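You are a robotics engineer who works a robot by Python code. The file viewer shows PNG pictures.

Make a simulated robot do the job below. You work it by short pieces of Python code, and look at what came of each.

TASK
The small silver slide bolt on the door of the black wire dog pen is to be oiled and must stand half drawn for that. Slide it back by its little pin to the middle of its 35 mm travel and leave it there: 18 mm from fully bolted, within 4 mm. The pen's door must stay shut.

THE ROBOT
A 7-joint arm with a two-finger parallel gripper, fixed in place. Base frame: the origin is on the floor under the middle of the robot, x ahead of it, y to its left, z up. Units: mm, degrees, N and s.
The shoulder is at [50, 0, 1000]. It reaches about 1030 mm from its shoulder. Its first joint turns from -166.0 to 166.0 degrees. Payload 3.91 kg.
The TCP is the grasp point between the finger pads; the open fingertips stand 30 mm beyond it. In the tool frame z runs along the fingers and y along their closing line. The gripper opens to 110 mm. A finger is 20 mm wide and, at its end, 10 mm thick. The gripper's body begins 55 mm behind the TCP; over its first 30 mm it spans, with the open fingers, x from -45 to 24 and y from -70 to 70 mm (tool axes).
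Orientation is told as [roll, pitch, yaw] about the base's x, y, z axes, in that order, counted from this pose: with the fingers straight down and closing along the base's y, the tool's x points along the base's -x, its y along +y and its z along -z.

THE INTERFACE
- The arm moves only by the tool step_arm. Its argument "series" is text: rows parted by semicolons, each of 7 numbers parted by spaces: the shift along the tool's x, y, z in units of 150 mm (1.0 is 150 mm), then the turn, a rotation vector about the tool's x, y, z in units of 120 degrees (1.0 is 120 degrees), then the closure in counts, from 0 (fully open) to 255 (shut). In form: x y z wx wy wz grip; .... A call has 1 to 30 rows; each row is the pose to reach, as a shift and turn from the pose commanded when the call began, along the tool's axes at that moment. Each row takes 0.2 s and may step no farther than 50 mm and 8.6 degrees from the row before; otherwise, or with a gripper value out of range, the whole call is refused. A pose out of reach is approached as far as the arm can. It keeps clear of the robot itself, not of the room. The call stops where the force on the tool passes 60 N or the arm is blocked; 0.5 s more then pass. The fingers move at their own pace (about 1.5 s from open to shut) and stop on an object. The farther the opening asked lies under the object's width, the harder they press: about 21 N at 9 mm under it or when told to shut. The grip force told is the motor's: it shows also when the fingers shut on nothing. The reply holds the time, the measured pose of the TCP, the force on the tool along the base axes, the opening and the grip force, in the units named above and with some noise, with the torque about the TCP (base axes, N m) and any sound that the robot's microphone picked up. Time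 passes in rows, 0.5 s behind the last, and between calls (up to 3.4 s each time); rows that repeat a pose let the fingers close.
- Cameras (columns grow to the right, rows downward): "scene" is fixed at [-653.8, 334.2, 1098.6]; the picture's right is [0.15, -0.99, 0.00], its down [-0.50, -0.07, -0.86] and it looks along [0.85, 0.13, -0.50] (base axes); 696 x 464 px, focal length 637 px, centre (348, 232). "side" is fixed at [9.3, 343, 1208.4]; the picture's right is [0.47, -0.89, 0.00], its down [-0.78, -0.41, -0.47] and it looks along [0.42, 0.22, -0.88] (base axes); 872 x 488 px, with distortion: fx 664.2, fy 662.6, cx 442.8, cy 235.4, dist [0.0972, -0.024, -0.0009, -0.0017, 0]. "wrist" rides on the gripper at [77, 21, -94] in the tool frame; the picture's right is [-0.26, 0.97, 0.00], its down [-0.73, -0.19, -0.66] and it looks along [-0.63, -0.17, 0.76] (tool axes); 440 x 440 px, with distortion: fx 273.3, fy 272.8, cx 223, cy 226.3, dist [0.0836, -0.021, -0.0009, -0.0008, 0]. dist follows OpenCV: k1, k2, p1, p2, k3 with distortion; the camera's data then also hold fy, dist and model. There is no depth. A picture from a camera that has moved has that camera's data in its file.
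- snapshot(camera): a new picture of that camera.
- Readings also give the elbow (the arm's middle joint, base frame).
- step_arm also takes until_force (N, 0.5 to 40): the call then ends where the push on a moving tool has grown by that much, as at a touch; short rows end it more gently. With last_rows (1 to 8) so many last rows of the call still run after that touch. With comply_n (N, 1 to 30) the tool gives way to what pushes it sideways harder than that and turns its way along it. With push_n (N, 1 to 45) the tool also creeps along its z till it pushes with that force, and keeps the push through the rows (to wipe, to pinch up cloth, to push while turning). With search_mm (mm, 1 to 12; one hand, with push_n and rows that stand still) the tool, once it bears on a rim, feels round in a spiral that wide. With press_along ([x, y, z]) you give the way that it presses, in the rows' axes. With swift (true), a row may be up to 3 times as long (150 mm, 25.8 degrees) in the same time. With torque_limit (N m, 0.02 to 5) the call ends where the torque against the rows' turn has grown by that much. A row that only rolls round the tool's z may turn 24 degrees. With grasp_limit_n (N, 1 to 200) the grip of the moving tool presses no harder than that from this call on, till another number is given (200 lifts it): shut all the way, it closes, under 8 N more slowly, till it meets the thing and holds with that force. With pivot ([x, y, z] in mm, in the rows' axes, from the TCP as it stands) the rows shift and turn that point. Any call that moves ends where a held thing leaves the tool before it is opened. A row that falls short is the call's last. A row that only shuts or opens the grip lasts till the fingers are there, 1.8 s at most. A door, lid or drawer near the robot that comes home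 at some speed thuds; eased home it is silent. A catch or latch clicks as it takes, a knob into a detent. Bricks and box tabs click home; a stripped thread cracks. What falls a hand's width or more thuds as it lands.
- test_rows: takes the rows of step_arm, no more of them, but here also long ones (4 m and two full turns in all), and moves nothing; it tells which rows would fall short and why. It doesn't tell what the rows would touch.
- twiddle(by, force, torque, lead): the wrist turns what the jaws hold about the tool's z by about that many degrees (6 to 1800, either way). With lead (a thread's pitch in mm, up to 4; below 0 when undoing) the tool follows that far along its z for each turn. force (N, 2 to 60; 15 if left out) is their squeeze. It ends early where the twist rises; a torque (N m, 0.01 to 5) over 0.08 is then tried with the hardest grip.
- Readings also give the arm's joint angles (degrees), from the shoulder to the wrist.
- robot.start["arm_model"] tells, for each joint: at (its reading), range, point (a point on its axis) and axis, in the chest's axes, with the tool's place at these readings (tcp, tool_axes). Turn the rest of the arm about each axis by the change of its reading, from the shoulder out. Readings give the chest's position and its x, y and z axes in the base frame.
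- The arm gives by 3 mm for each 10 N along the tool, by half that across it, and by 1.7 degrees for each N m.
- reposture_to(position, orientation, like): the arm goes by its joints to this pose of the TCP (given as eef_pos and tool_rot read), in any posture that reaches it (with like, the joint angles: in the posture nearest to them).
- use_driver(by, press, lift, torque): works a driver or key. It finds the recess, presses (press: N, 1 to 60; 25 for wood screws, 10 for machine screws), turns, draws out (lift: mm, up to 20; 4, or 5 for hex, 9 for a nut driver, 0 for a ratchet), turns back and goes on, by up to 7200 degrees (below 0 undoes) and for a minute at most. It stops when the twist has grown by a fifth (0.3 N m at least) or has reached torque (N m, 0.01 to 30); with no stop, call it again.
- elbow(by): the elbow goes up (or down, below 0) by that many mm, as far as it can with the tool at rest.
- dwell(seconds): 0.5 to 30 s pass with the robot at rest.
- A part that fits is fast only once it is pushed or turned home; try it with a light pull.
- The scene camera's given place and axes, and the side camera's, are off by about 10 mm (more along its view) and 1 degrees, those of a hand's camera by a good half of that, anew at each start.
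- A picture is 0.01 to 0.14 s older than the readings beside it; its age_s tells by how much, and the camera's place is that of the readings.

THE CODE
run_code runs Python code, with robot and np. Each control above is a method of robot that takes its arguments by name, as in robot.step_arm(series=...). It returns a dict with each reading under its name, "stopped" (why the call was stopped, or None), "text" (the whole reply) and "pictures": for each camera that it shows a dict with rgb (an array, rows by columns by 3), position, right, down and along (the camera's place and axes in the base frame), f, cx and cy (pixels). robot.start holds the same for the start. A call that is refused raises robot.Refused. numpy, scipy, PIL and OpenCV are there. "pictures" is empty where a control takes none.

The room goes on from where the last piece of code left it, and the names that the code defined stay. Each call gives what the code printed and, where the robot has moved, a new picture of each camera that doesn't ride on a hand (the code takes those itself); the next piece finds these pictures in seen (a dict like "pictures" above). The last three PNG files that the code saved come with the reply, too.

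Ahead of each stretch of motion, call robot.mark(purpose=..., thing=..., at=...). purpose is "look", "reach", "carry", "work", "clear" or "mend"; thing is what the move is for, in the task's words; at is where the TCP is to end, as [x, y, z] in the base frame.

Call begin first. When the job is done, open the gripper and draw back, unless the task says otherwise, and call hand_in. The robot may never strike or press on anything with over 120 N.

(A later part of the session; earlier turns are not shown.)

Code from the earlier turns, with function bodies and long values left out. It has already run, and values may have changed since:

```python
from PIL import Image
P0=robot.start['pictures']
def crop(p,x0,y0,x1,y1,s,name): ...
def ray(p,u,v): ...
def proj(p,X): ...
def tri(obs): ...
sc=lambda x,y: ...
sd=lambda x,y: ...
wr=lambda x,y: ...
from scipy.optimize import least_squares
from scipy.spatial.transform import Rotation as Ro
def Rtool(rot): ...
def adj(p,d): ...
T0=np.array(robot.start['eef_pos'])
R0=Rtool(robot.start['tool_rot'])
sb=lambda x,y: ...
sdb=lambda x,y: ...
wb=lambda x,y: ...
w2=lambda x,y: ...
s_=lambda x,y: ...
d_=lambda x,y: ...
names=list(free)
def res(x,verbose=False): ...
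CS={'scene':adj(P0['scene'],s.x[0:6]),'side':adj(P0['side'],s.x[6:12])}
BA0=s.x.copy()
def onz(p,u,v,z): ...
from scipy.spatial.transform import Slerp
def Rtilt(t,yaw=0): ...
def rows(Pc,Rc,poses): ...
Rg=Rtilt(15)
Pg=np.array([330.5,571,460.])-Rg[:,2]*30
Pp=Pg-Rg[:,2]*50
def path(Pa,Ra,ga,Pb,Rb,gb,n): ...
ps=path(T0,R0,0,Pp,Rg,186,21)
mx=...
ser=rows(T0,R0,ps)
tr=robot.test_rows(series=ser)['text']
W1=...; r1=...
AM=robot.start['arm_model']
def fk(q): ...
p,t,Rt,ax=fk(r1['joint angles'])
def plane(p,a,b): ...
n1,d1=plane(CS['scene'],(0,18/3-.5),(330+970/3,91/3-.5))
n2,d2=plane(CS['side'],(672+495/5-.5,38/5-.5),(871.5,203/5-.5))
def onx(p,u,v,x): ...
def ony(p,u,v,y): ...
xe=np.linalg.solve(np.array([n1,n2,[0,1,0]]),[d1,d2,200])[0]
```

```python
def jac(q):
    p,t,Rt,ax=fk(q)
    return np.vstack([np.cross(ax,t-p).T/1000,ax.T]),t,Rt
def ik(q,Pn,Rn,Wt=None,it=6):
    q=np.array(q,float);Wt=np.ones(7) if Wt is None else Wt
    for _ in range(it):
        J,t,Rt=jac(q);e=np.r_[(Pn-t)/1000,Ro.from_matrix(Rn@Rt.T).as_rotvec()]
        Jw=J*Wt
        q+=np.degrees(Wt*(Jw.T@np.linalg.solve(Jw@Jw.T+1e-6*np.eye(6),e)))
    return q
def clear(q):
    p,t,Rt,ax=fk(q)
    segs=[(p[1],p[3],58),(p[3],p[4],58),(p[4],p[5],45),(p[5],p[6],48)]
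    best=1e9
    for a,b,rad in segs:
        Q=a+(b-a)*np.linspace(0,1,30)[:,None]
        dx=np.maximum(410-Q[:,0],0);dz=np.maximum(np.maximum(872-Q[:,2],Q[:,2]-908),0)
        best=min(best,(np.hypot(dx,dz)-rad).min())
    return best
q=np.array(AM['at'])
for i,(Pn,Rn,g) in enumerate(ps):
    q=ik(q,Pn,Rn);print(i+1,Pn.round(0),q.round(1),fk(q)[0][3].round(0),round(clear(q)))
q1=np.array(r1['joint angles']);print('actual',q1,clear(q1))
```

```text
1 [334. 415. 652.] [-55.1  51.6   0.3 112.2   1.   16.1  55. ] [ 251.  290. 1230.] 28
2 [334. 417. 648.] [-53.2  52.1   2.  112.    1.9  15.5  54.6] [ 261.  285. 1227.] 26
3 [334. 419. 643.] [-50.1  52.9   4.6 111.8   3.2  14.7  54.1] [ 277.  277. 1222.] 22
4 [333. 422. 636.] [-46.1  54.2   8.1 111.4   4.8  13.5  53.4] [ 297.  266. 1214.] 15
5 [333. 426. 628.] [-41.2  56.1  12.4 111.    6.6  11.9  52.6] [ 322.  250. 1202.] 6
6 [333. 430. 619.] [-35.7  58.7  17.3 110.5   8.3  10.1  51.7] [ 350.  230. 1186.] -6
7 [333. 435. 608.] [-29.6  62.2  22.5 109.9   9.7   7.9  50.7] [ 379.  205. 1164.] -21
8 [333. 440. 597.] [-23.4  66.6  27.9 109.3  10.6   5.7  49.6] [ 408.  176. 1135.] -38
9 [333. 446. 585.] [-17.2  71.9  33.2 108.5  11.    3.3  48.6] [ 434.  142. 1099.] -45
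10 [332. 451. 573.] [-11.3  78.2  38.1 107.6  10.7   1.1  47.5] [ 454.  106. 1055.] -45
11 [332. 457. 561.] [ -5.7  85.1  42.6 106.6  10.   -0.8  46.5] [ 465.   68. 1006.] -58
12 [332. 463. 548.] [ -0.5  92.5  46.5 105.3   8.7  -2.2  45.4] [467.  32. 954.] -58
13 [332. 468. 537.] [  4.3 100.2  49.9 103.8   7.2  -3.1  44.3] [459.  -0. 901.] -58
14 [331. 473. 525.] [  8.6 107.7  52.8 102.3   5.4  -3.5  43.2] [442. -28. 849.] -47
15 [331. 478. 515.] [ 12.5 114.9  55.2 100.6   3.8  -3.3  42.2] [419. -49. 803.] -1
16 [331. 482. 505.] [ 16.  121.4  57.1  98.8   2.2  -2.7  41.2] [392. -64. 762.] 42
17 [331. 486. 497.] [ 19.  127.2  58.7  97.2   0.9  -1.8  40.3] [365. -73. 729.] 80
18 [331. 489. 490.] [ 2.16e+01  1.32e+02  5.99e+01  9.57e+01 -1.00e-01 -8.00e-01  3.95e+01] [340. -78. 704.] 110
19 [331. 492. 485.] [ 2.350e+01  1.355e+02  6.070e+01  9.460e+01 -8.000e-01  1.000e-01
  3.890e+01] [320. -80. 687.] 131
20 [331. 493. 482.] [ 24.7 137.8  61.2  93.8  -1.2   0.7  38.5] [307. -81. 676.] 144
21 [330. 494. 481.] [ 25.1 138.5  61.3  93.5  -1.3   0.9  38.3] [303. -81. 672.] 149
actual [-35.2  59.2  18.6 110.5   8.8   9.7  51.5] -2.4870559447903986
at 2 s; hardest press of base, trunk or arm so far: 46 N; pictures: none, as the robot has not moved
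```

```python
np.set_printoptions(suppress=True,linewidth=160)
def solve(Pn,Rn,q3,qi):
    def f(v):
        q=np.r_[v[:2],q3,v[2:]];p,t,Rt,ax=fk(q)
        return np.r_[t-Pn,np.degrees(Ro.from_matrix(Rn@Rt.T).as_rotvec())*3]
    s_=least_squares(f,np.delete(qi,2));return np.r_[s_.x[:2],q3,s_.x[2:]],s_.cost
def toolmaxy(Pn,Rn,wd):
    h=wd/2+15
    Q=np.array([[x,y*h,30] for x in(-10,10) for y in(-1,1)]+[[x,y,-55] for x in(-45,24) for y in(-80,80)]+[[77+a,21+b,-94+c] for a in(-22,22) for b in(-22,22) for c in(-22,22)])
    return (Pn+Q@Rn.T)[:,1].max()
for t in(10,20,30):
    Rg=Rtilt(t);Pg=np.array([330.5,571,460.])-Rg[:,2]*30;Pp=Pg-Rg[:,2]*50
    qi=np.array([-50,95,0,80,-40,-70,10.])
    for q3 in(0,-10,-20,-30,-45):
        q,c=solve(Pp,Rg,q3,qi);qi=q
        L=[q1+(q-q1)*u for u in np.linspace(0,1,21)]
        qg=ik(q,Pg,Rg)
        print(t,q3,q.round(0),round(c,2),'elbow',fk(q)[0][3].round(0),'clr',round(clear(q)),round(clear(qg)),'path',[round(clear(x)) for x in L[::2]],'maxy',round(max(toolmaxy(*fk(x)[1:3],84) for x in L)))
```

```text
10 0 [-46.  97.   0.  90. -43. -85. 175.] 0.0 elbow [336. 296. 911.] clr 10 25 path [-2, -7, -11, -14, -15, -26, -27, -22, -12, -1, 10] maxy 538
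10 -10 [-57.  98. -10.  90. -33. -92. 184.] 0.0 elbow [280. 340. 905.] clr 61 72 path [-2, -4, -5, -3, 0, -7, -1, 10, 25, 42, 61] maxy 538
10 -20 [-68. 101. -20.  90. -21. -97. 195.] 0.0 elbow [215. 371. 886.] clr 119 127 path [-2, -1, 3, 8, 10, 15, 28, 46, 69, 93, 119] maxy 535
10 -30 [ -79.  106.  -30.   90.   -7. -100.  207.] 0.0 elbow [145. 384. 854.] clr 183 186 path [-2, 3, 10, 21, 24, 41, 62, 89, 120, 151, 183] maxy 529
10 -45 [-96. 118. -45.  90.  17. -98. 228.] 0.0 elbow [ 39. 358. 777.] clr 283 280 path [-2, 9, 24, 33, 57, 89, 128, 169, 209, 247, 283] maxy 523
20 0 [-47.  90.   0.  96. -41. -75. 175.] 0.0 elbow [335. 308. 959.] clr 6 20 path [-2, -5, -6, -7, -8, -8, -18, -17, -12, -4, 6] maxy 532
20 -10 [-58.  91. -10.  96. -34. -82. 184.] 0.0 elbow [278. 351. 953.] clr 51 64 path [-2, -2, -1, 2, 6, 7, 5, 13, 22, 36, 51] maxy 532
20 -20 [-69.  94. -20.  96. -25. -87. 195.] 0.0 elbow [214. 383. 934.] clr 103 113 path [-2, 1, 6, 13, 21, 22, 32, 46, 61, 81, 103] maxy 530
20 -30 [-79.  99. -30.  96. -14. -92. 206.] 0.0 elbow [144. 399. 900.] clr 161 167 path [-2, 4, 13, 24, 32, 43, 62, 82, 107, 133, 161] maxy 528
20 -45 [-96. 112. -45.  96.   5. -93. 228.] 0.0 elbow [ 36. 381. 820.] clr 248 255 path [-2, 10, 26, 39, 58, 85, 118, 153, 190, 225, 248] maxy 527
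30 0 [-49.  84.   0. 101. -39. -64. 177.] 0.0 elbow [ 326.  319. 1004.] clr 7 20 path [-2, -3, -3, -2, -1, 1, 3, -3, -4, 1, 7] maxy 533
30 -10 [-59.  85. -10. 101. -35. -70. 186.] 0.0 elbow [270. 359. 998.] clr 48 59 path [-2, 0, 3, 7, 11, 17, 20, 21, 28, 38, 48] maxy 533
30 -20 [-70.  88. -20. 101. -29. -76. 196.] 0.0 elbow [209. 390. 980.] clr 94 103 path [-2, 2, 9, 16, 25, 34, 39, 50, 64, 78, 94] maxy 533
30 -30 [-80.  92. -30. 101. -22. -81. 207.] 0.0 elbow [142. 408. 947.] clr 147 154 path [-2, 6, 15, 26, 39, 49, 63, 82, 102, 123, 147] maxy 533
30 -45 [-96. 104. -45. 101.  -8. -86. 227.] 0.0 elbow [ 39. 401. 868.] clr 211 224 path [-2, 10, 26, 44, 57, 82, 109, 139, 171, 197, 211] maxy 533
at 2 s; hardest press of base, trunk or arm so far: 46 N; pictures: none, as the robot has not moved
```

```python
Rg=Rtilt(30)@np.diag([-1.,-1,1]);Pg=np.array([330.5,569,457.])-Rg[:,2]*30;Pp=Pg-Rg[:,2]*50
print(Pg,Pp,Rg.round(2))
T1=np.array(r1['eef_pos']);R1=Rtool(r1['tool_rot'])
for q3 in(-20,-25,-30):
    q,c=solve(Pp,Rg,q3,np.array([-70,88,-20,101,-29,-76,16.]))
    L=[q1+(q-q1)*u for u in np.linspace(0,1,21)]
    print(q3,q.round(1),'clr',[round(clear(x)) for x in L[::2]],'maxy',[round(toolmaxy(*fk(x)[1:3],84)) for x in L[::2]])
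    print('   tcp',[fk(x)[1].round(0).tolist() for x in L[::4]])
    qq=q1.copy();cl=[]
    for x in L[1:]:
        qq=ik(qq,*fk(x)[1:3]);cl.append(round(clear(qq)))
    print('   as rows:',qq.round(0),cl)
qq=q1.copy();cl=[]
for Pn,Rn,g in path(T1,R1,60,Pp,Rg,186,20):
    qq=ik(qq,Pn,Rn);cl.append(round(clear(qq)))
print('straight',qq.round(0),cl)
rotg=Ro.from_matrix(Rg@np.diag([-1.,1,-1])).as_euler('xyz',degrees=True);print(rotg)
```

```text
[330.5        543.01923789 472.        ] [330.5       499.7179677 497.       ] [[ 0.   -1.    0.  ]
 [-0.5   0.    0.87]
 [-0.87  0.   -0.5 ]]
-20 [-69.5  88.1 -20.  100.4 -28.7 -76.   15.7] clr [-2, 2, 8, 16, 24, 34, 38, 49, 63, 78, 94] maxy [505, 504, 505, 510, 517, 525, 531, 536, 538, 537, 531]
   tcp [[325.0, 437.0, 618.0], [361.0, 441.0, 560.0], [385.0, 453.0, 523.0], [390.0, 470.0, 503.0], [371.0, 489.0, 496.0], [331.0, 500.0, 497.0]]
   as rows: [-59.  85. -10. 100. -35. -70.   6.] [0, 2, 5, 8, 12, 15, 19, 23, 27, 29, 28, 28, 29, 31, 34, 37, 40, 42, 45, 48]
-25 [-74.7  90.2 -25.  100.4 -25.2 -78.7  21.1] clr [-2, 4, 12, 21, 32, 41, 50, 65, 82, 100, 120] maxy [505, 503, 502, 506, 512, 519, 526, 532, 535, 535, 531]
   tcp [[325.0, 437.0, 618.0], [360.0, 438.0, 555.0], [385.0, 447.0, 515.0], [391.0, 464.0, 496.0], [373.0, 485.0, 492.0], [331.0, 500.0, 497.0]]
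   as rows: [-62.  86. -12. 100. -33. -72.   8.] [1, 4, 8, 12, 16, 20, 25, 29, 33, 33, 33, 35, 37, 40, 43, 46, 49, 52, 55, 59]
-30 [-79.9  92.9 -30.  100.4 -21.4 -81.1  26.8] clr [-2, 6, 15, 26, 39, 48, 63, 82, 102, 124, 147] maxy [505, 502, 498, 499, 504, 510, 518, 525, 531, 533, 531]
   tcp [[325.0, 437.0, 618.0], [359.0, 434.0, 549.0], [385.0, 439.0, 506.0], [393.0, 456.0, 487.0], [375.0, 480.0, 487.0], [330.0, 500.0, 497.0]]
   as rows: [-64.  86. -15. 100. -32. -73.  11.] [1, 6, 10, 15, 20, 25, 30, 36, 37, 37, 39, 42, 46, 49, 53, 56, 59, 62, 66, 70]
straight [-50.  84.  -1. 100. -39. -64.  -2.] [-2, 1, 5, 9, 15, 20, 24, 27, 30, 31, 30, 26, 18, 13, 11, 11, 11, 11, 11, 11]
[  0. -60.  90.]
at 2 s; hardest press of base, trunk or arm so far: 46 N; pictures: none, as the robot has not moved
```

```python
qT,c=solve(Pp,Rg,-35,np.array([-80,93,-30,101,-21,-81,27.]))
off=T1-fk(q1)[1]
def seg(u0,u1,n):
    out=[]
    for i in range(1,n+1):
        v=i/n;v=.5*v+.5*v*v*(3-2*v);u=u0+(u1-u0)*v
        _,t,Rt,_=fk(q1+(qT-q1)*u);Rt=Ro.from_matrix(Rt).as_matrix()
        out.append((t+off*(1-u),Rt,61+(186-61)*u))
    return out
A_=seg(0,.35,7);B_=seg(.35,1,13);B_[-1]=(Pp,Rg,186)
qq=q1.copy();cl=[];pred=[]
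for Pn,Rn,g in A_+B_:
    qq=ik(qq,Pn,Rn);cl.append(round(clear(qq)));pred.append(qq)
print(cl,qq.round(0),max(toolmaxy(a,b,110*(1-g/255)) for a,b,g in A_+B_))
print(robot.test_rows(series=rows(T1,R1,A_+B_))['text'])
robot.mark(purpose='mend',thing='forearm off the counter edge, on the way to the pin',at=A_[-1][0].round(1).tolist())
r=robot.step_arm(series=rows(T1,R1,A_));print(r['text']);print('pred',pred[6].round(1))
Pc,Rc=A_[-1][:2]
qa=np.array(r['joint angles'])
qq=qa.copy();cl=[]
for Pn,Rn,g in B_:
    qq=ik(qq,Pn,Rn);cl.append(round(clear(qq)))
print(cl)
if r['stopped'] is None and np.abs(qa-pred[6]).max()<6 and min(cl)>20:
    robot.mark(purpose='reach',thing="the slide bolt's pin",at=Pg.round(1).tolist())
    r=robot.step_arm(series=rows(Pc,Rc,B_));print(r['text']);Pc,Rc=Pp.copy(),Rg.copy()
    print('clear',clear(r['joint angles']))
W2=robot.snapshot(camera='wrist')['pictures']['wrist'];r2=r
Image.fromarray(W2['rgb']).resize((1100,1100),Image.BICUBIC).save('a.png')
```

```text
[0, 5, 11, 18, 26, 32, 36, 39, 39, 41, 44, 49, 54, 59, 63, 67, 72, 76, 79, 83] [-67.  87. -18. 100. -30. -75.  13.] 530.6987298107781
every row is in reach
time: 3.8
eef_pos: [380.1, 430.6, 504.5]
tool_rot: [17.1, -16.4, 5.5]
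wrist_force: [-0.4, -0.1, 0.4]
moment: [0.0, 0.0, -0.03]
width: 65.2
finger_force: 0.1
joint angles: [-50.9, 72.2, 1.6, 106.6, 2.0, -22.4, 41.1]
elbow: [307.9, 321.8, 1091.6]
joints allow a turn about the tool's z of: [240.0, -240.0]
the forearm leant on something, up to 22 N
chest position: [-0.7, 0.1, 999.6]
chest axes: [[1.0, 0.0, -0.0001], [0.0, 1.0, -0.0001], [0.0001, 0.0001, 1.0]]
hardest press of base, trunk or arm so far: 46 N
stops so far: 1
pred [-51.5  72.2   1.  106.9   1.4 -22.8  42.3]
[37, 37, 38, 42, 46, 51, 55, 60, 64, 68, 72, 76, 79]
time: 6.9
eef_pos: [333.1, 500.3, 497.9]
tool_rot: [-0.2, -60.4, 90.0]
wrist_force: [0.4, 0.2, 0.0]
moment: [0.02, -0.02, 0.0]
width: 29.3
finger_force: 0.0
joint angles: [-66.4, 87.0, -17.1, 100.4, -30.6, -74.7, 12.7]
elbow: [229.6, 381.4, 980.7]
joints allow a turn about the tool's z of: [280.0, -150.0]
chest position: [-0.7, 0.1, 999.6]
chest axes: [[1.0, 0.0, 0.0], [0.0, 1.0, -0.0001], [0.0, 0.0001, 1.0]]
hardest press of base, trunk or arm so far: 46 N
stops so far: 1
clear 79.30399281202335
at 7 s; hardest press of base, trunk or arm so far: 46 N; pictures: scene, side, a.png
```

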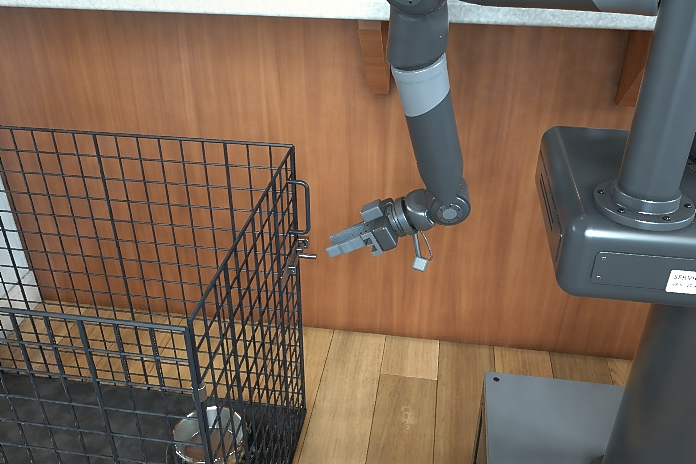

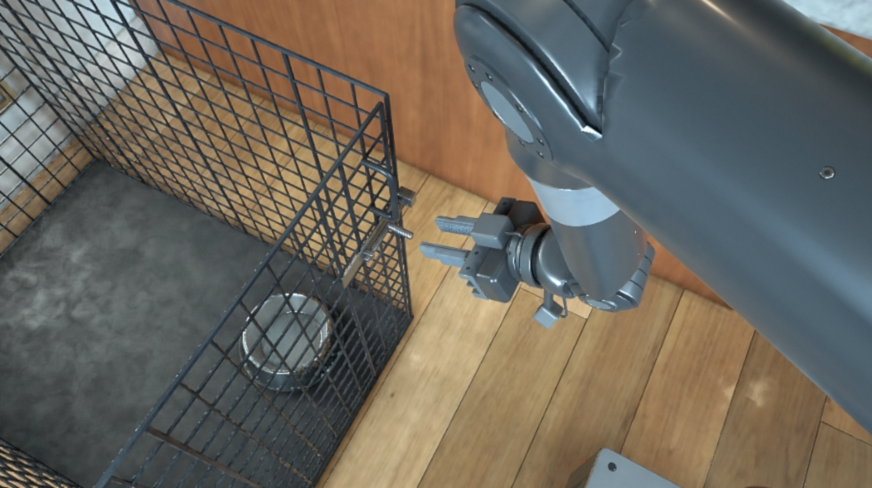

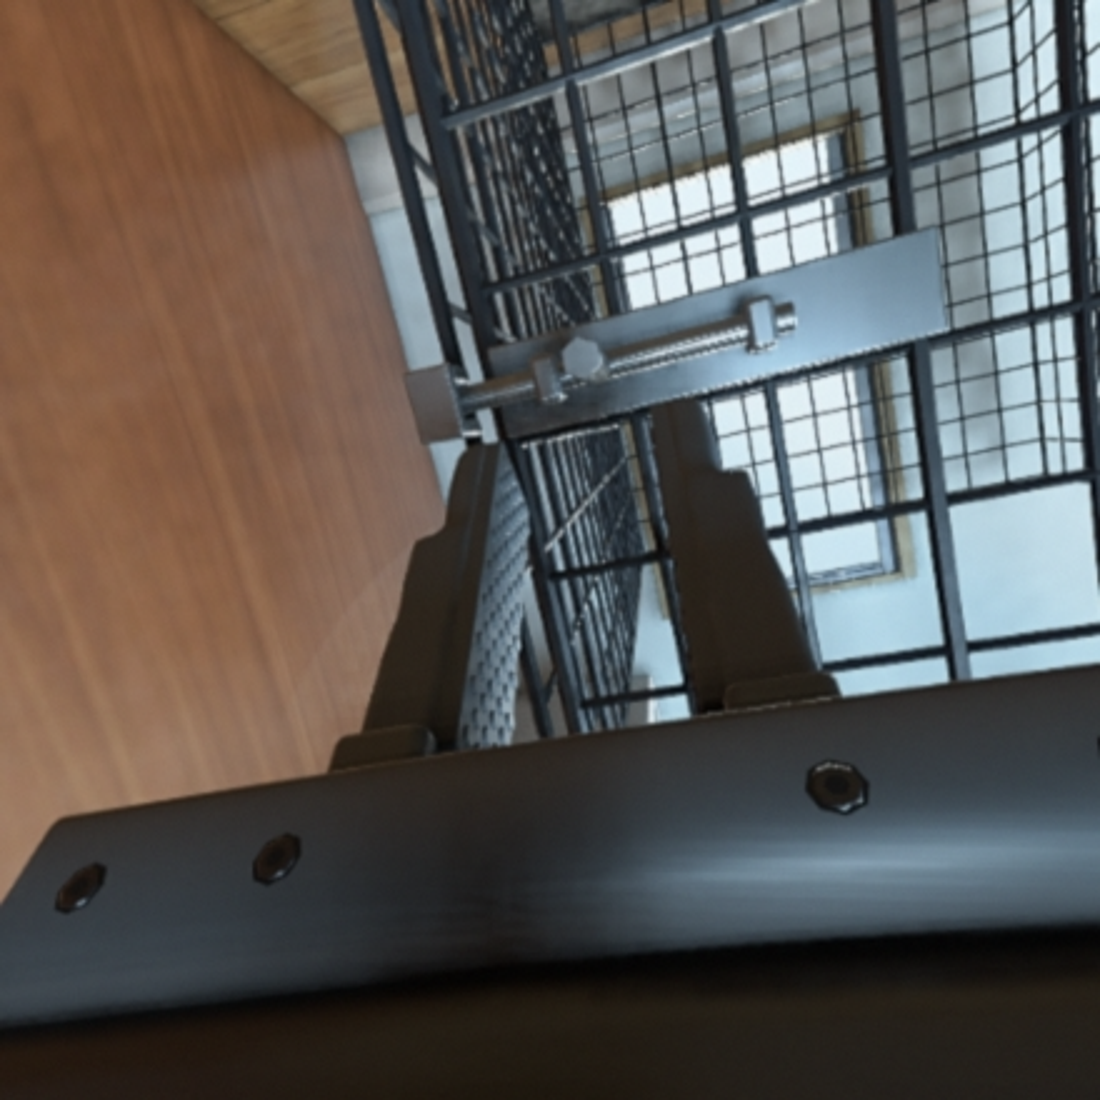

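```python
W2s=[robot.snapshot(camera='wrist')['pictures']['wrist'] for _ in range(5)]
print([p['position'] for p in W2s],W2['position'])
def avg(L):
    p=dict(L[0]);p['rgb']=np.mean([x['rgb'] for x in L],0).round().astype(np.uint8)
    for k in('position','right','down','along'):p[k]=np.mean([x[k] for x in L],0)
    return p
W2a=avg(W2s+[W2])
crop(W2a,150,100,340,190,7,'a.png')
crop(W1,310,0,410,135,8,'b.png')
S2=avg([robot.snapshot(camera='side')['pictures']['side'] for _ in range(4)])
crop(S2,335,170,485,290,7,'c.png')
```

```text
[array([311.2, 380.5, 477.2]), array([311.2, 380.5, 477.2]), array([311.2, 380.5, 477.2]), array([311.2, 380.5, 477.2]), array([311.2, 380.5, 477.2])] [311.2 380.5 477.2]
at 7 s; hardest press of base, trunk or arm so far: 46 N; pictures: a.png, b.png, c.png
```

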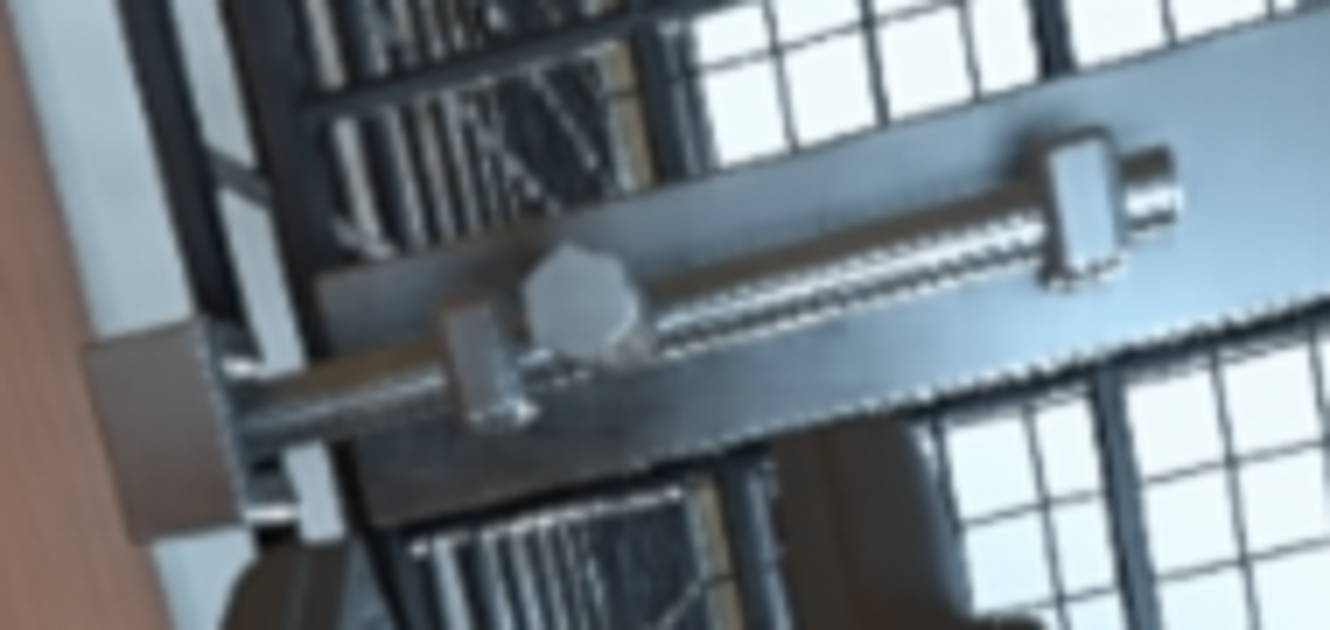

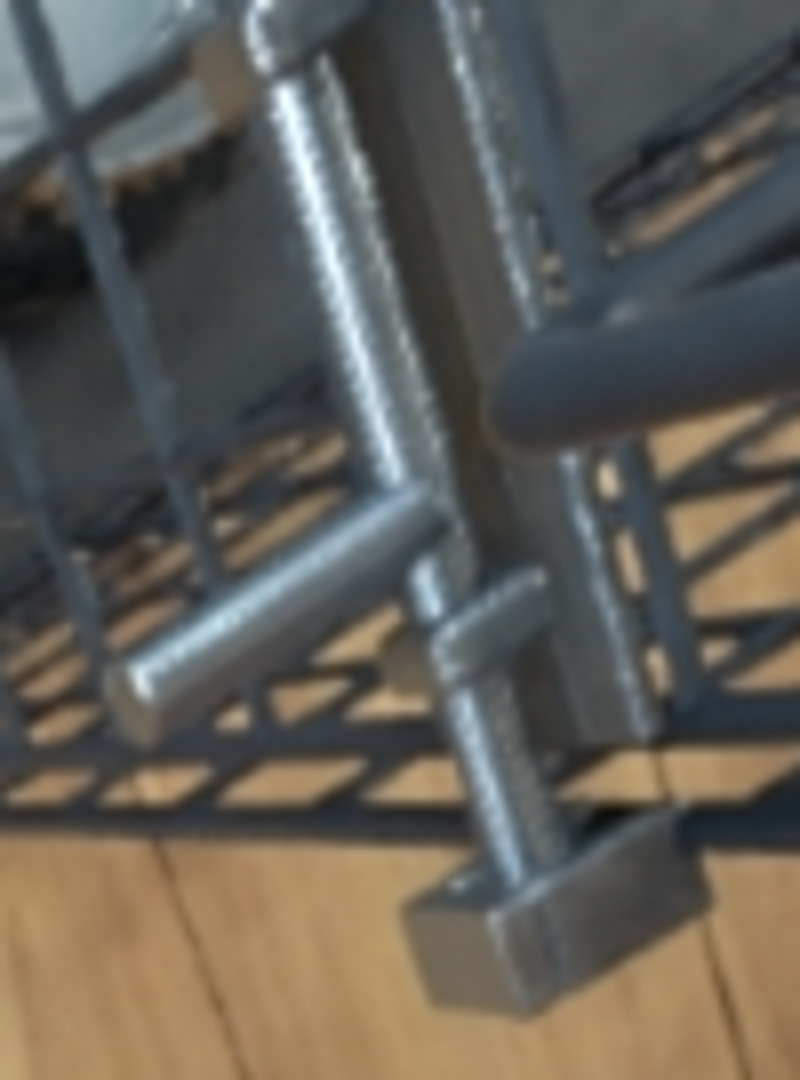

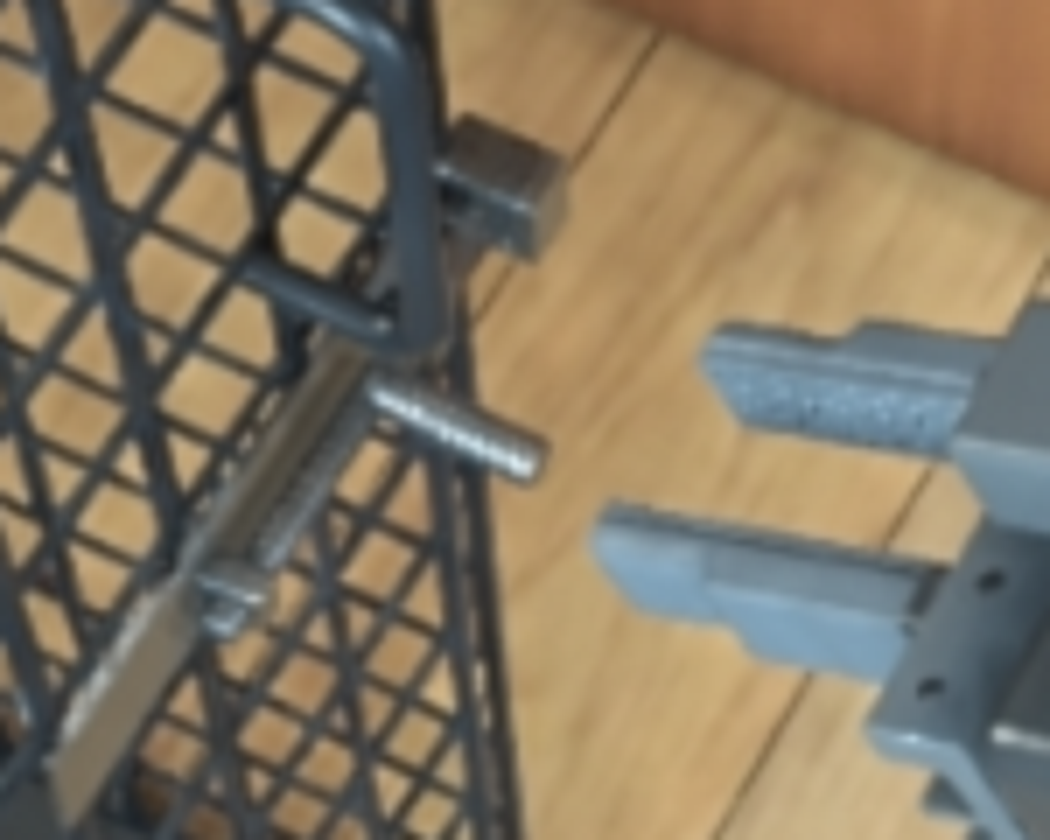

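```python
T2=np.array(r2['eef_pos']);R2=Rtool(r2['tool_rot'])
def adjw(p,Rt,d):
    M=Rt@R0.T
    return adj(p,np.r_[M@d[:3],M@d[3:]])
a2=lambda x,y:(150+x/7-.5,100+y/7-.5)
a1=lambda x,y:(310+x/8-.5,y/8-.5)
ex={'tip':[(1,a1(133,706)),(2,a2(582,301))],
'keep_top_out_far':[(1,a1(525,1018)),(2,a2(130,543))],
'keep_top_out_near':[(1,a1(497,915)),(2,a2(243,522))],
'keep_bot_out_near':[(1,a1(402,908)),(2,a2(202,320))],
'plank1':[(1,(612/2.5-.5,470/2.5-.5))],'plank2':[(1,(507/2.5-.5,533/2.5-.5))],'cbot':[(1,(672/2.5-.5,252/2.5-.5))]}
def res2(x,verbose=False):
    r=list(res(x));X=x[22:].reshape(-1,3)
    C={1:adjw(W1,R1,x[12:18]),2:adjw(W2a,R2,x[12:18])}
    for n in ex:
        for c,uv in ex[n]:
            e=proj(C[c],X[names.index(n)])[0]-uv;r.extend(e)
            if verbose:print(n,c,e.round(1))
    return np.array(r)
s2=least_squares(res2,BA0,loss='soft_l1');res2(s2.x,True);BA=s2.x
print(BA[:18].reshape(3,6).round(2))
PT=dict(zip(names,BA[22:].reshape(-1,3)))
for n in PT:print(n,PT[n].round(1))
CS={'scene':adj(P0['scene'],BA[0:6]),'side':adj(P0['side'],BA[6:12])}
C2=adjw(W2a,R2,BA[12:18])
yr=PT['root'][1]
for n,uv,y in[('pin L',(526,305),PT['tip'][1]),('pin R',(638,297),PT['tip'][1]),('front guide L',(447,365),yr-6),('front guide R',(507,352),yr-6),('rear guide L',(1052,205),yr-6),('rear guide R',(1115,192),yr-6),('rod end',(1177,183),yr-3),('keeper near',(222,421),577.5),('keeper far',(107,445),577.5),('plate front',(345,400),yr+7)]:
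    print(n,ony(C2,*a2(*uv),y))
print('plate rear',ony(C2,942/2.5-.5,280/2.5-.5,yr+7))
print('fingers in wrist',proj(C2,[T2+R2@np.array([10,y,30]) for y in(-14.6,14.6)])*2.5)
print('fingers in side',(proj(CS['side'],[T2+R2@np.array([-10,y,30]) for y in(-17,17)])+.5-[335,170])*7)
```

```text
tip 1 [0.5 0.3]
tip 2 [-0.1  0.2]
keep_top_out_far 1 [0.8 0.2]
keep_top_out_far 2 [ 0.2 -0.1]
keep_top_out_near 1 [0.2 1. ]
keep_top_out_near 2 [ 0.3 -0. ]
keep_bot_out_near 1 [0.5 0. ]
keep_bot_out_near 2 [-0.2  0.3]
plank1 1 [-0.2 -0. ]
plank2 1 [0.2 0.2]
cbot 1 [0.1 0.5]
[[ 4.46 -0.93  0.04  0.01  0.09  0.74]
 [-0.47 -7.09 -7.23 -0.23  0.33  0.72]
 [-1.21 -5.15 -1.01 -0.58 -0.04 -0.08]]
tip [330.6 554.8 458. ]
root [328.9 588.3 459.3]
keep_top_out_far [384.  579.1 468.1]
keep_top_out_near [371.4 578.6 468.7]
keep_bot_out_near [371.  579.4 448.4]
rodend [275.1 586.5 461.2]
htop [314.4 598.3 617.2]
hbot [314.9 599.5 517.3]
ctop [373.8 599.6 658.8]
cbot [373.9 600.3   9.7]
plank1 [532.4 445.9  -0.1]
plank2 [532.3 307.7  -0. ]
pin L [335.4 554.8 457.1]
pin R [325.7 554.8 458.7]
front guide L [347.6 582.3 457.9]
front guide R [341.3 582.3 458.1]
rear guide L [286.9 582.3 457.4]
rear guide R [281.1 582.3 457.7]
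rod end [274.9 585.3 458.1]
keeper near [370.9 577.5 458.5]
keeper far [383.4 577.5 458.1]
plate front [361.6 595.3 457.8]
plate rear [235.4 595.3 458.2]
fingers in wrist [[500.92137066 444.88110078]
 [640.80841302 412.03160665]]
fingers in side [[702.50644364 345.29904288]
 [606.46790451 497.37999513]]
at 7 s; hardest press of base, trunk or arm so far: 46 N; pictures: none, as the robot has not moved
```

```python
Pg=np.array([330.5,570,455.])-Rg[:,2]*30
Pc=np.array([332.6,500.2,497.7]);Rc=Rg.copy()
ps=path(Pc,Rc,186,Pg,Rg,200,7)
qq=np.array(r2['joint angles'])
for Pn,Rn,g in ps: qq=ik(qq,Pn,Rn)
print('clear',clear(qq))
robot.mark(purpose='reach',thing="the slide bolt's pin",at=Pg.round(1).tolist())
r=robot.step_arm(series=rows(Pc,Rc,ps),until_force=6);print(r['text']);r3=r
Pc=Pg.copy()
W3=avg([robot.snapshot(camera='wrist')['pictures']['wrist'] for _ in range(4)])
crop(W3,130,110,360,250,6,'a.png')
S3=avg([robot.snapshot(camera='side')['pictures']['side'] for _ in range(4)])
crop(S3,335,170,485,290,7,'b.png')
crop(robot.snapshot(camera='scene')['pictures']['scene'],265,210,385,300,8,'c.png')
```

```text
clear 90.67515823844926
time: 9.8
eef_pos: [332.5, 544.3, 470.2]
tool_rot: [0.1, -60.0, 90.0]
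wrist_force: [-0.2, 0.4, 0.6]
moment: [0.0, 0.05, 0.0]
width: 24.4
finger_force: 0.0
joint angles: [-67.5, 90.4, -15.7, 91.4, -29.2, -68.5, 14.9]
elbow: [218.1, 383.8, 957.4]
joints allow a turn about the tool's z of: [260.0, -140.0]
chest position: [-0.7, 0.1, 999.6]
chest axes: [[1.0, 0.0, 0.0], [0.0, 1.0, -0.0001], [0.0, 0.0001, 1.0]]
hardest press of base, trunk or arm so far: 46 N
stops so far: 1
at 10 s; hardest press of base, trunk or arm so far: 46 N; pictures: scene, side, a.png, b.png, c.png
```

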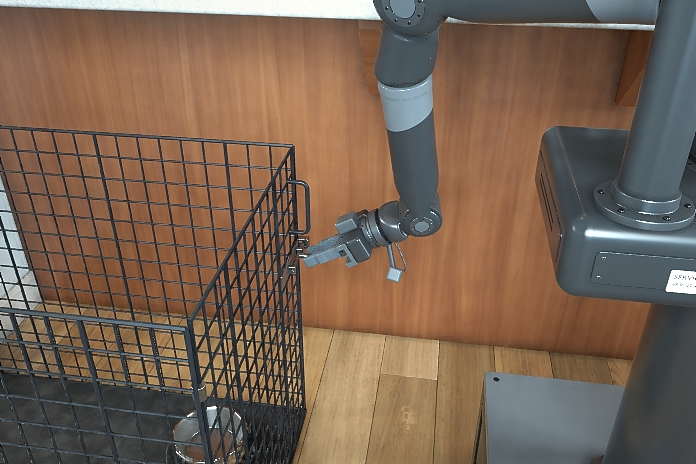

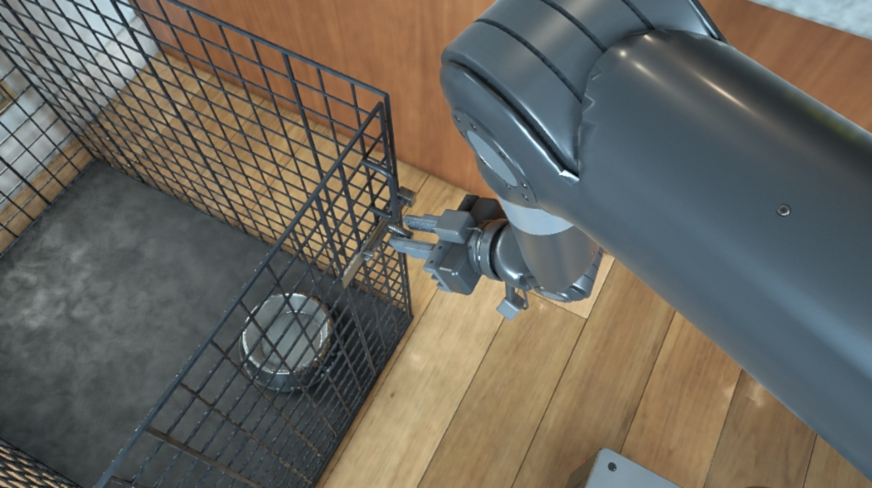

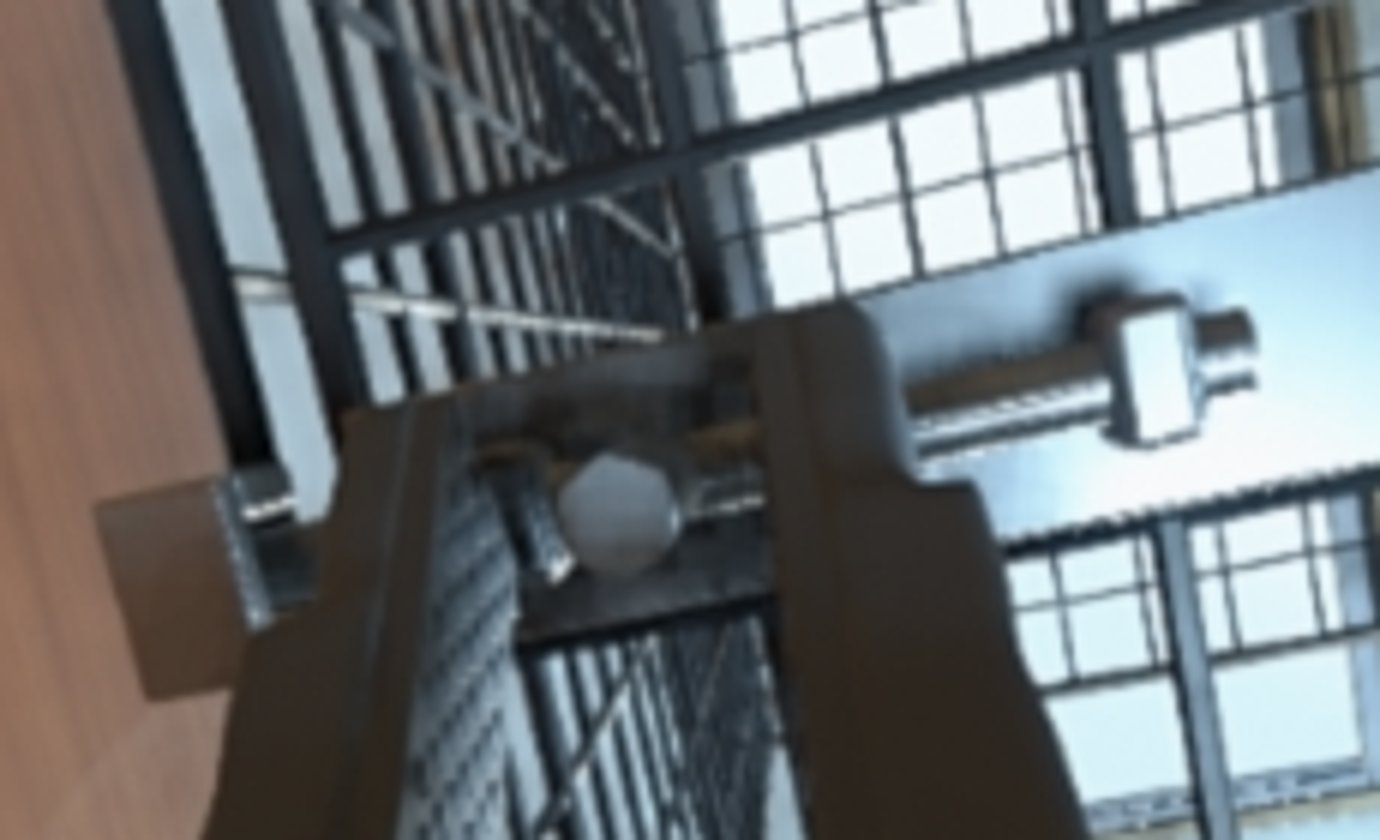

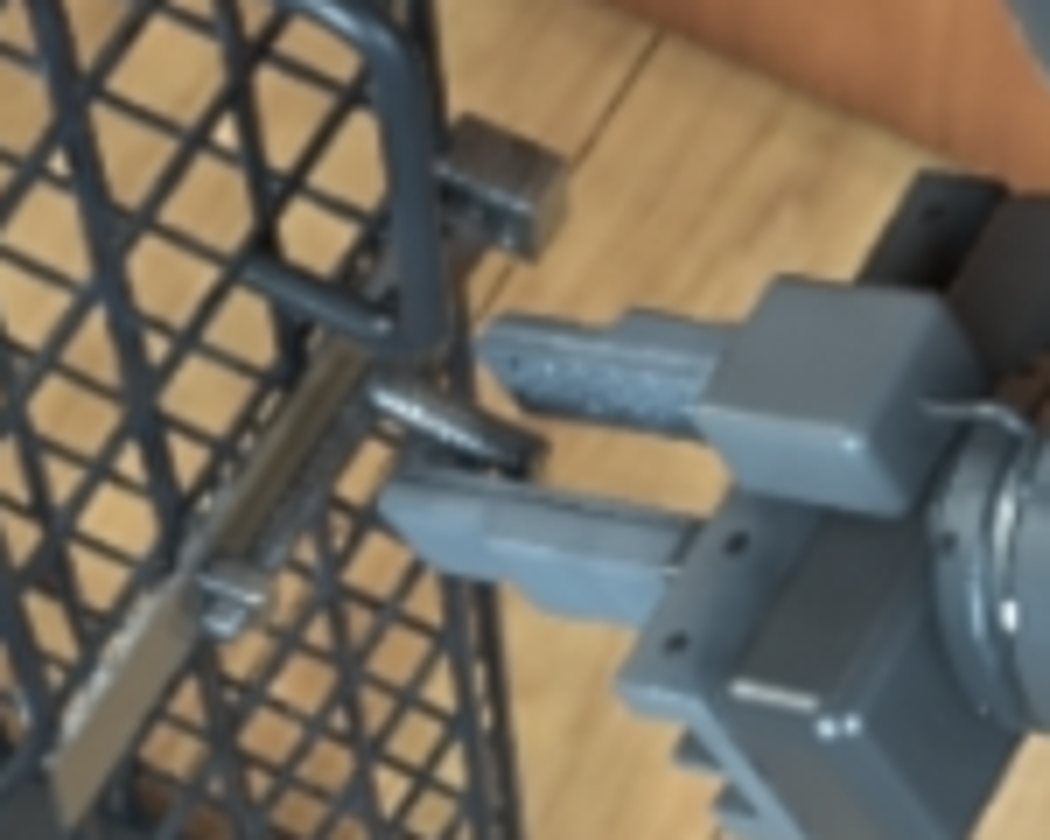

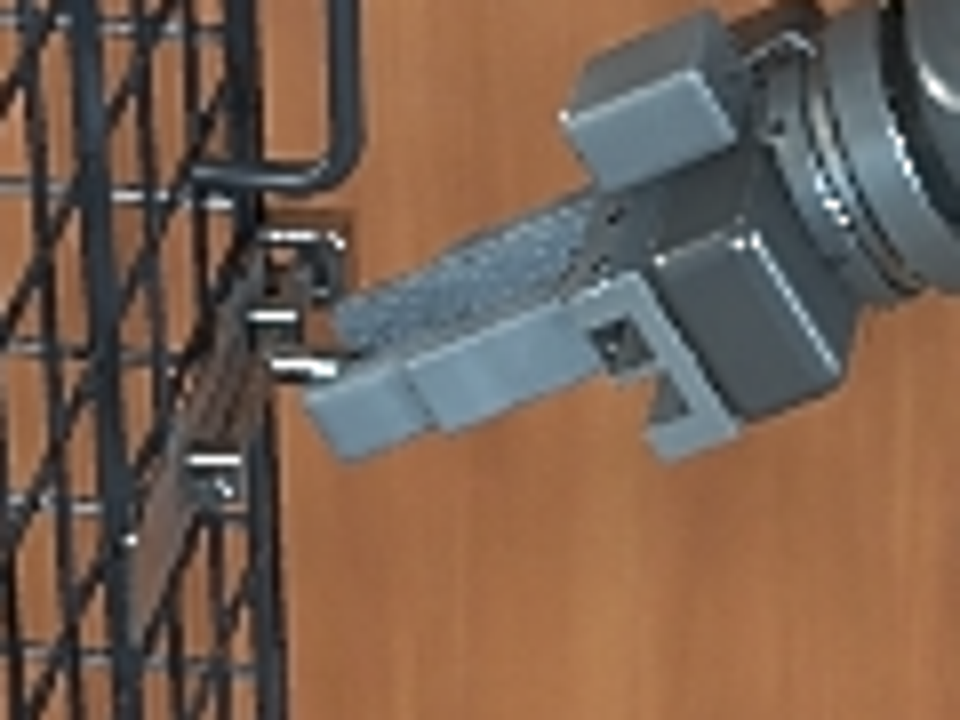

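```python
T3=np.array(r3['eef_pos']);R3=Rtool(r3['tool_rot']);C3=adjw(W3,R3,BA[12:18])
a3=lambda x,y:(130+x/6-.5,110+y/6-.5)
print('pin',ony(C3,*a3(619,514),554.8),'rear guide',ony(C3,*a3(1128,378),582.3),ony(C3,*a3(1190,365),582.3),'rod end',ony(C3,*a3(1256,350),585.3))
print(tri([(C3,*a3(619,514)),(C2,*a2(582,301)),(CS['side'],*d_(606,602))]))
Pn=Pc+[-.7,0,0]
robot.mark(purpose='reach',thing="the slide bolt's pin",at=Pn.round(1).tolist())
r=robot.step_arm(series=rows(Pc,Rc,[(Pn,Rg,225),(Pn,Rg,255),(Pn,Rg,255)]),grasp_limit_n=18);print(r['text']);r4=r;Pc=Pn
W4=avg([robot.snapshot(camera='wrist')['pictures']['wrist'] for _ in range(4)])
crop(W4,130,110,360,250,6,'a.png')
C4=adjw(W4,Rtool(r4['tool_rot']),BA[12:18])
```

```text
pin [331.5 554.8 459.4] rear guide [287.5 582.3 459.3] [282.2 582.3 459.4] rod end [276.  585.3 459.6]
(array([331. , 555. , 458.6]), [np.float64(1.0), np.float64(0.9), np.float64(0.2)])
time: 11.1
eef_pos: [329.1, 545.6, 470.5]
tool_rot: [0.1, -60.0, 90.0]
wrist_force: [-0.2, 0.4, 1.4]
mean force: [0.08, -0.16, 1.73]
moment: [0.02, -0.04, -0.01]
width: 9.3
finger_force: 16.3
joint angles: [-67.6, 90.3, -15.6, 91.5, -29.1, -68.5, 14.8]
elbow: [221.6, 384.4, 959.4]
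joints allow a turn about the tool's z of: [260.0, -140.0]
chest position: [-0.7, 0.1, 999.6]
chest axes: [[1.0, 0.0, 0.0], [0.0, 1.0, -0.0001], [0.0, 0.0001, 1.0]]
hardest press of base, trunk or arm so far: 46 N
stops so far: 1
at 11 s; hardest press of base, trunk or arm so far: 46 N; pictures: scene, side, a.png
```

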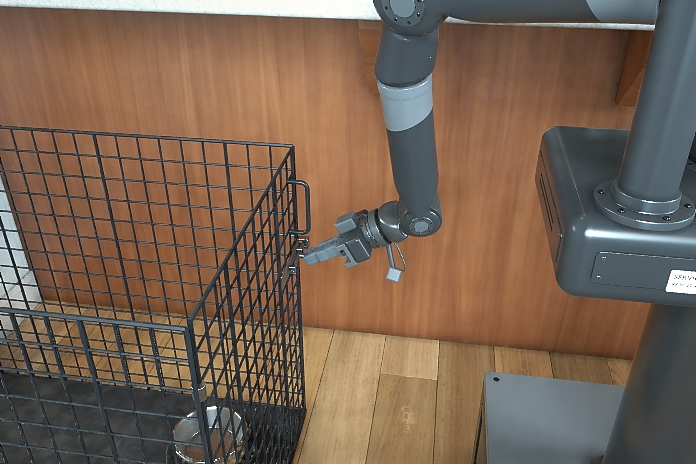

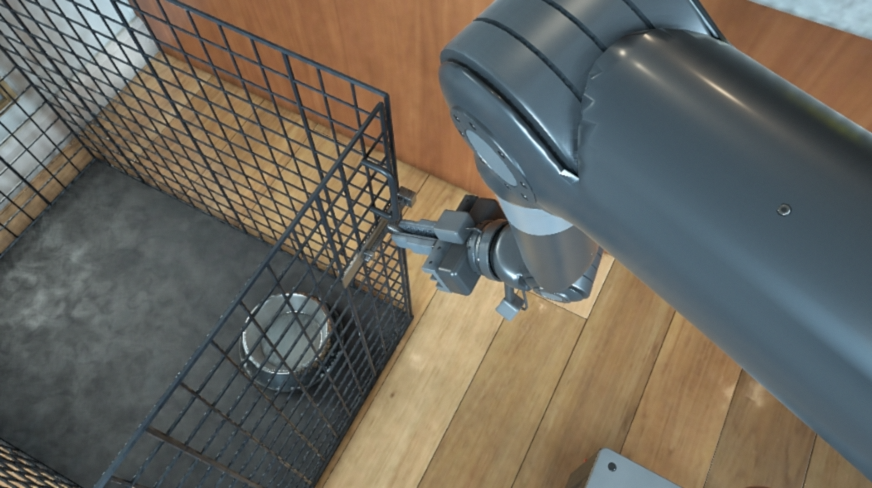

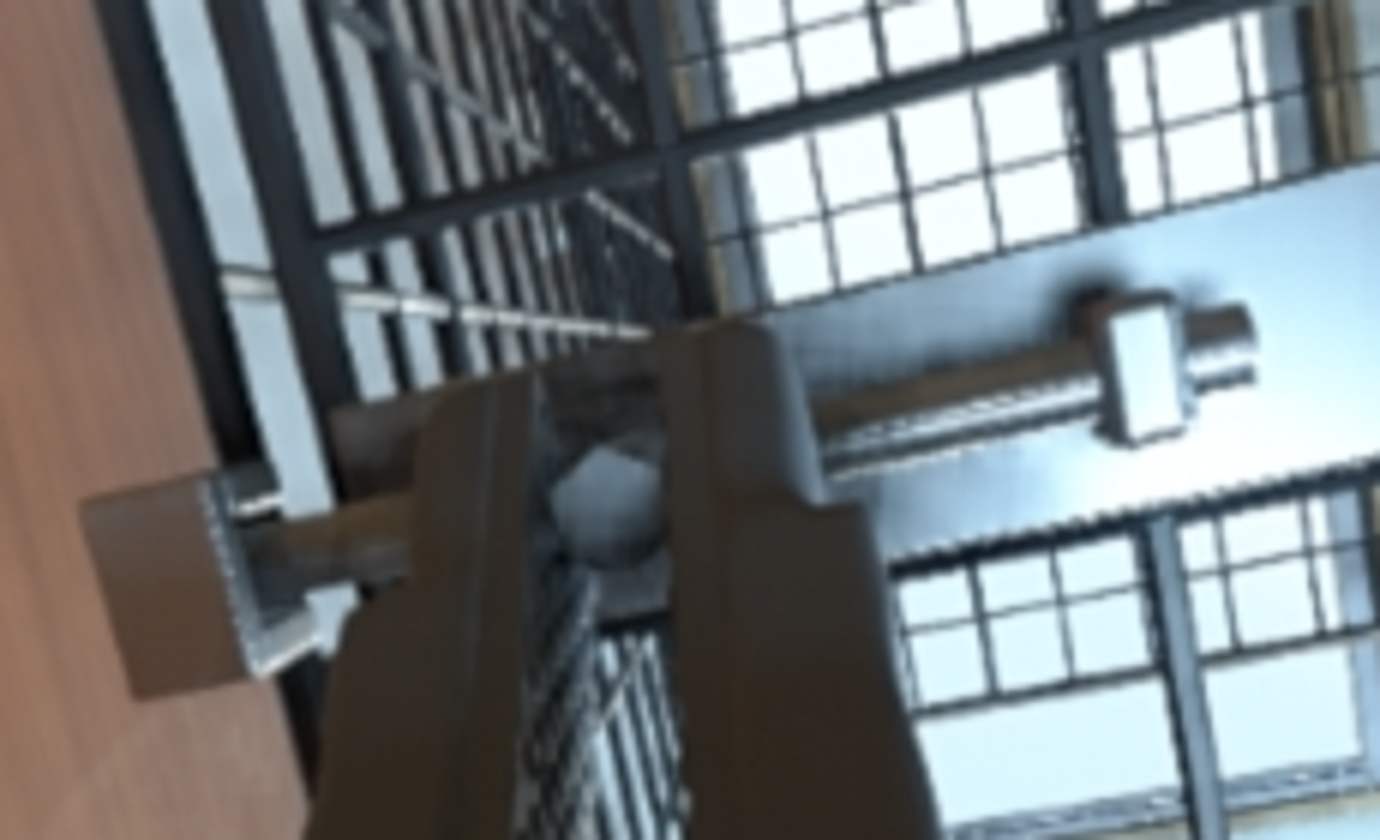

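```python
Pn=Pc+[-17,0,0]
robot.mark(purpose='work',thing='slide bolt, drawn half back by its pin',at=Pn.round(1).tolist())
r=robot.step_arm(series=rows(Pc,Rc,path(Pc,Rc,255,Pn,Rg,255,6)),until_force=25);print(r['text']);r5=r;Pc=Pn
W5=avg([robot.snapshot(camera='wrist')['pictures']['wrist'] for _ in range(4)])
crop(W5,110,110,360,260,6,'a.png')
C5=adjw(W5,Rtool(r5['tool_rot']),BA[12:18])
S5=avg([robot.snapshot(camera='side')['pictures']['side'] for _ in range(4)])
crop(S5,335,170,485,290,7,'b.png')
```

```text
time: 12.7
eef_pos: [314.1, 545.9, 470.9]
tool_rot: [-0.1, -60.0, 90.0]
wrist_force: [1.5, 0.0, 1.4]
moment: [0.0, -0.06, -0.12]
width: 9.3
finger_force: 16.9
joint angles: [-68.5, 89.9, -14.5, 93.2, -27.5, -68.9, 13.2]
elbow: [212.8, 387.4, 959.6]
joints allow a turn about the tool's z of: [260.0, -140.0]
chest position: [-0.7, 0.1, 999.6]
chest axes: [[1.0, 0.0, 0.0], [0.0, 1.0, -0.0001], [0.0, 0.0001, 1.0]]
hardest press of base, trunk or arm so far: 46 N
stops so far: 1
at 13 s; hardest press of base, trunk or arm so far: 46 N; pictures: scene, side, a.png, b.png
```

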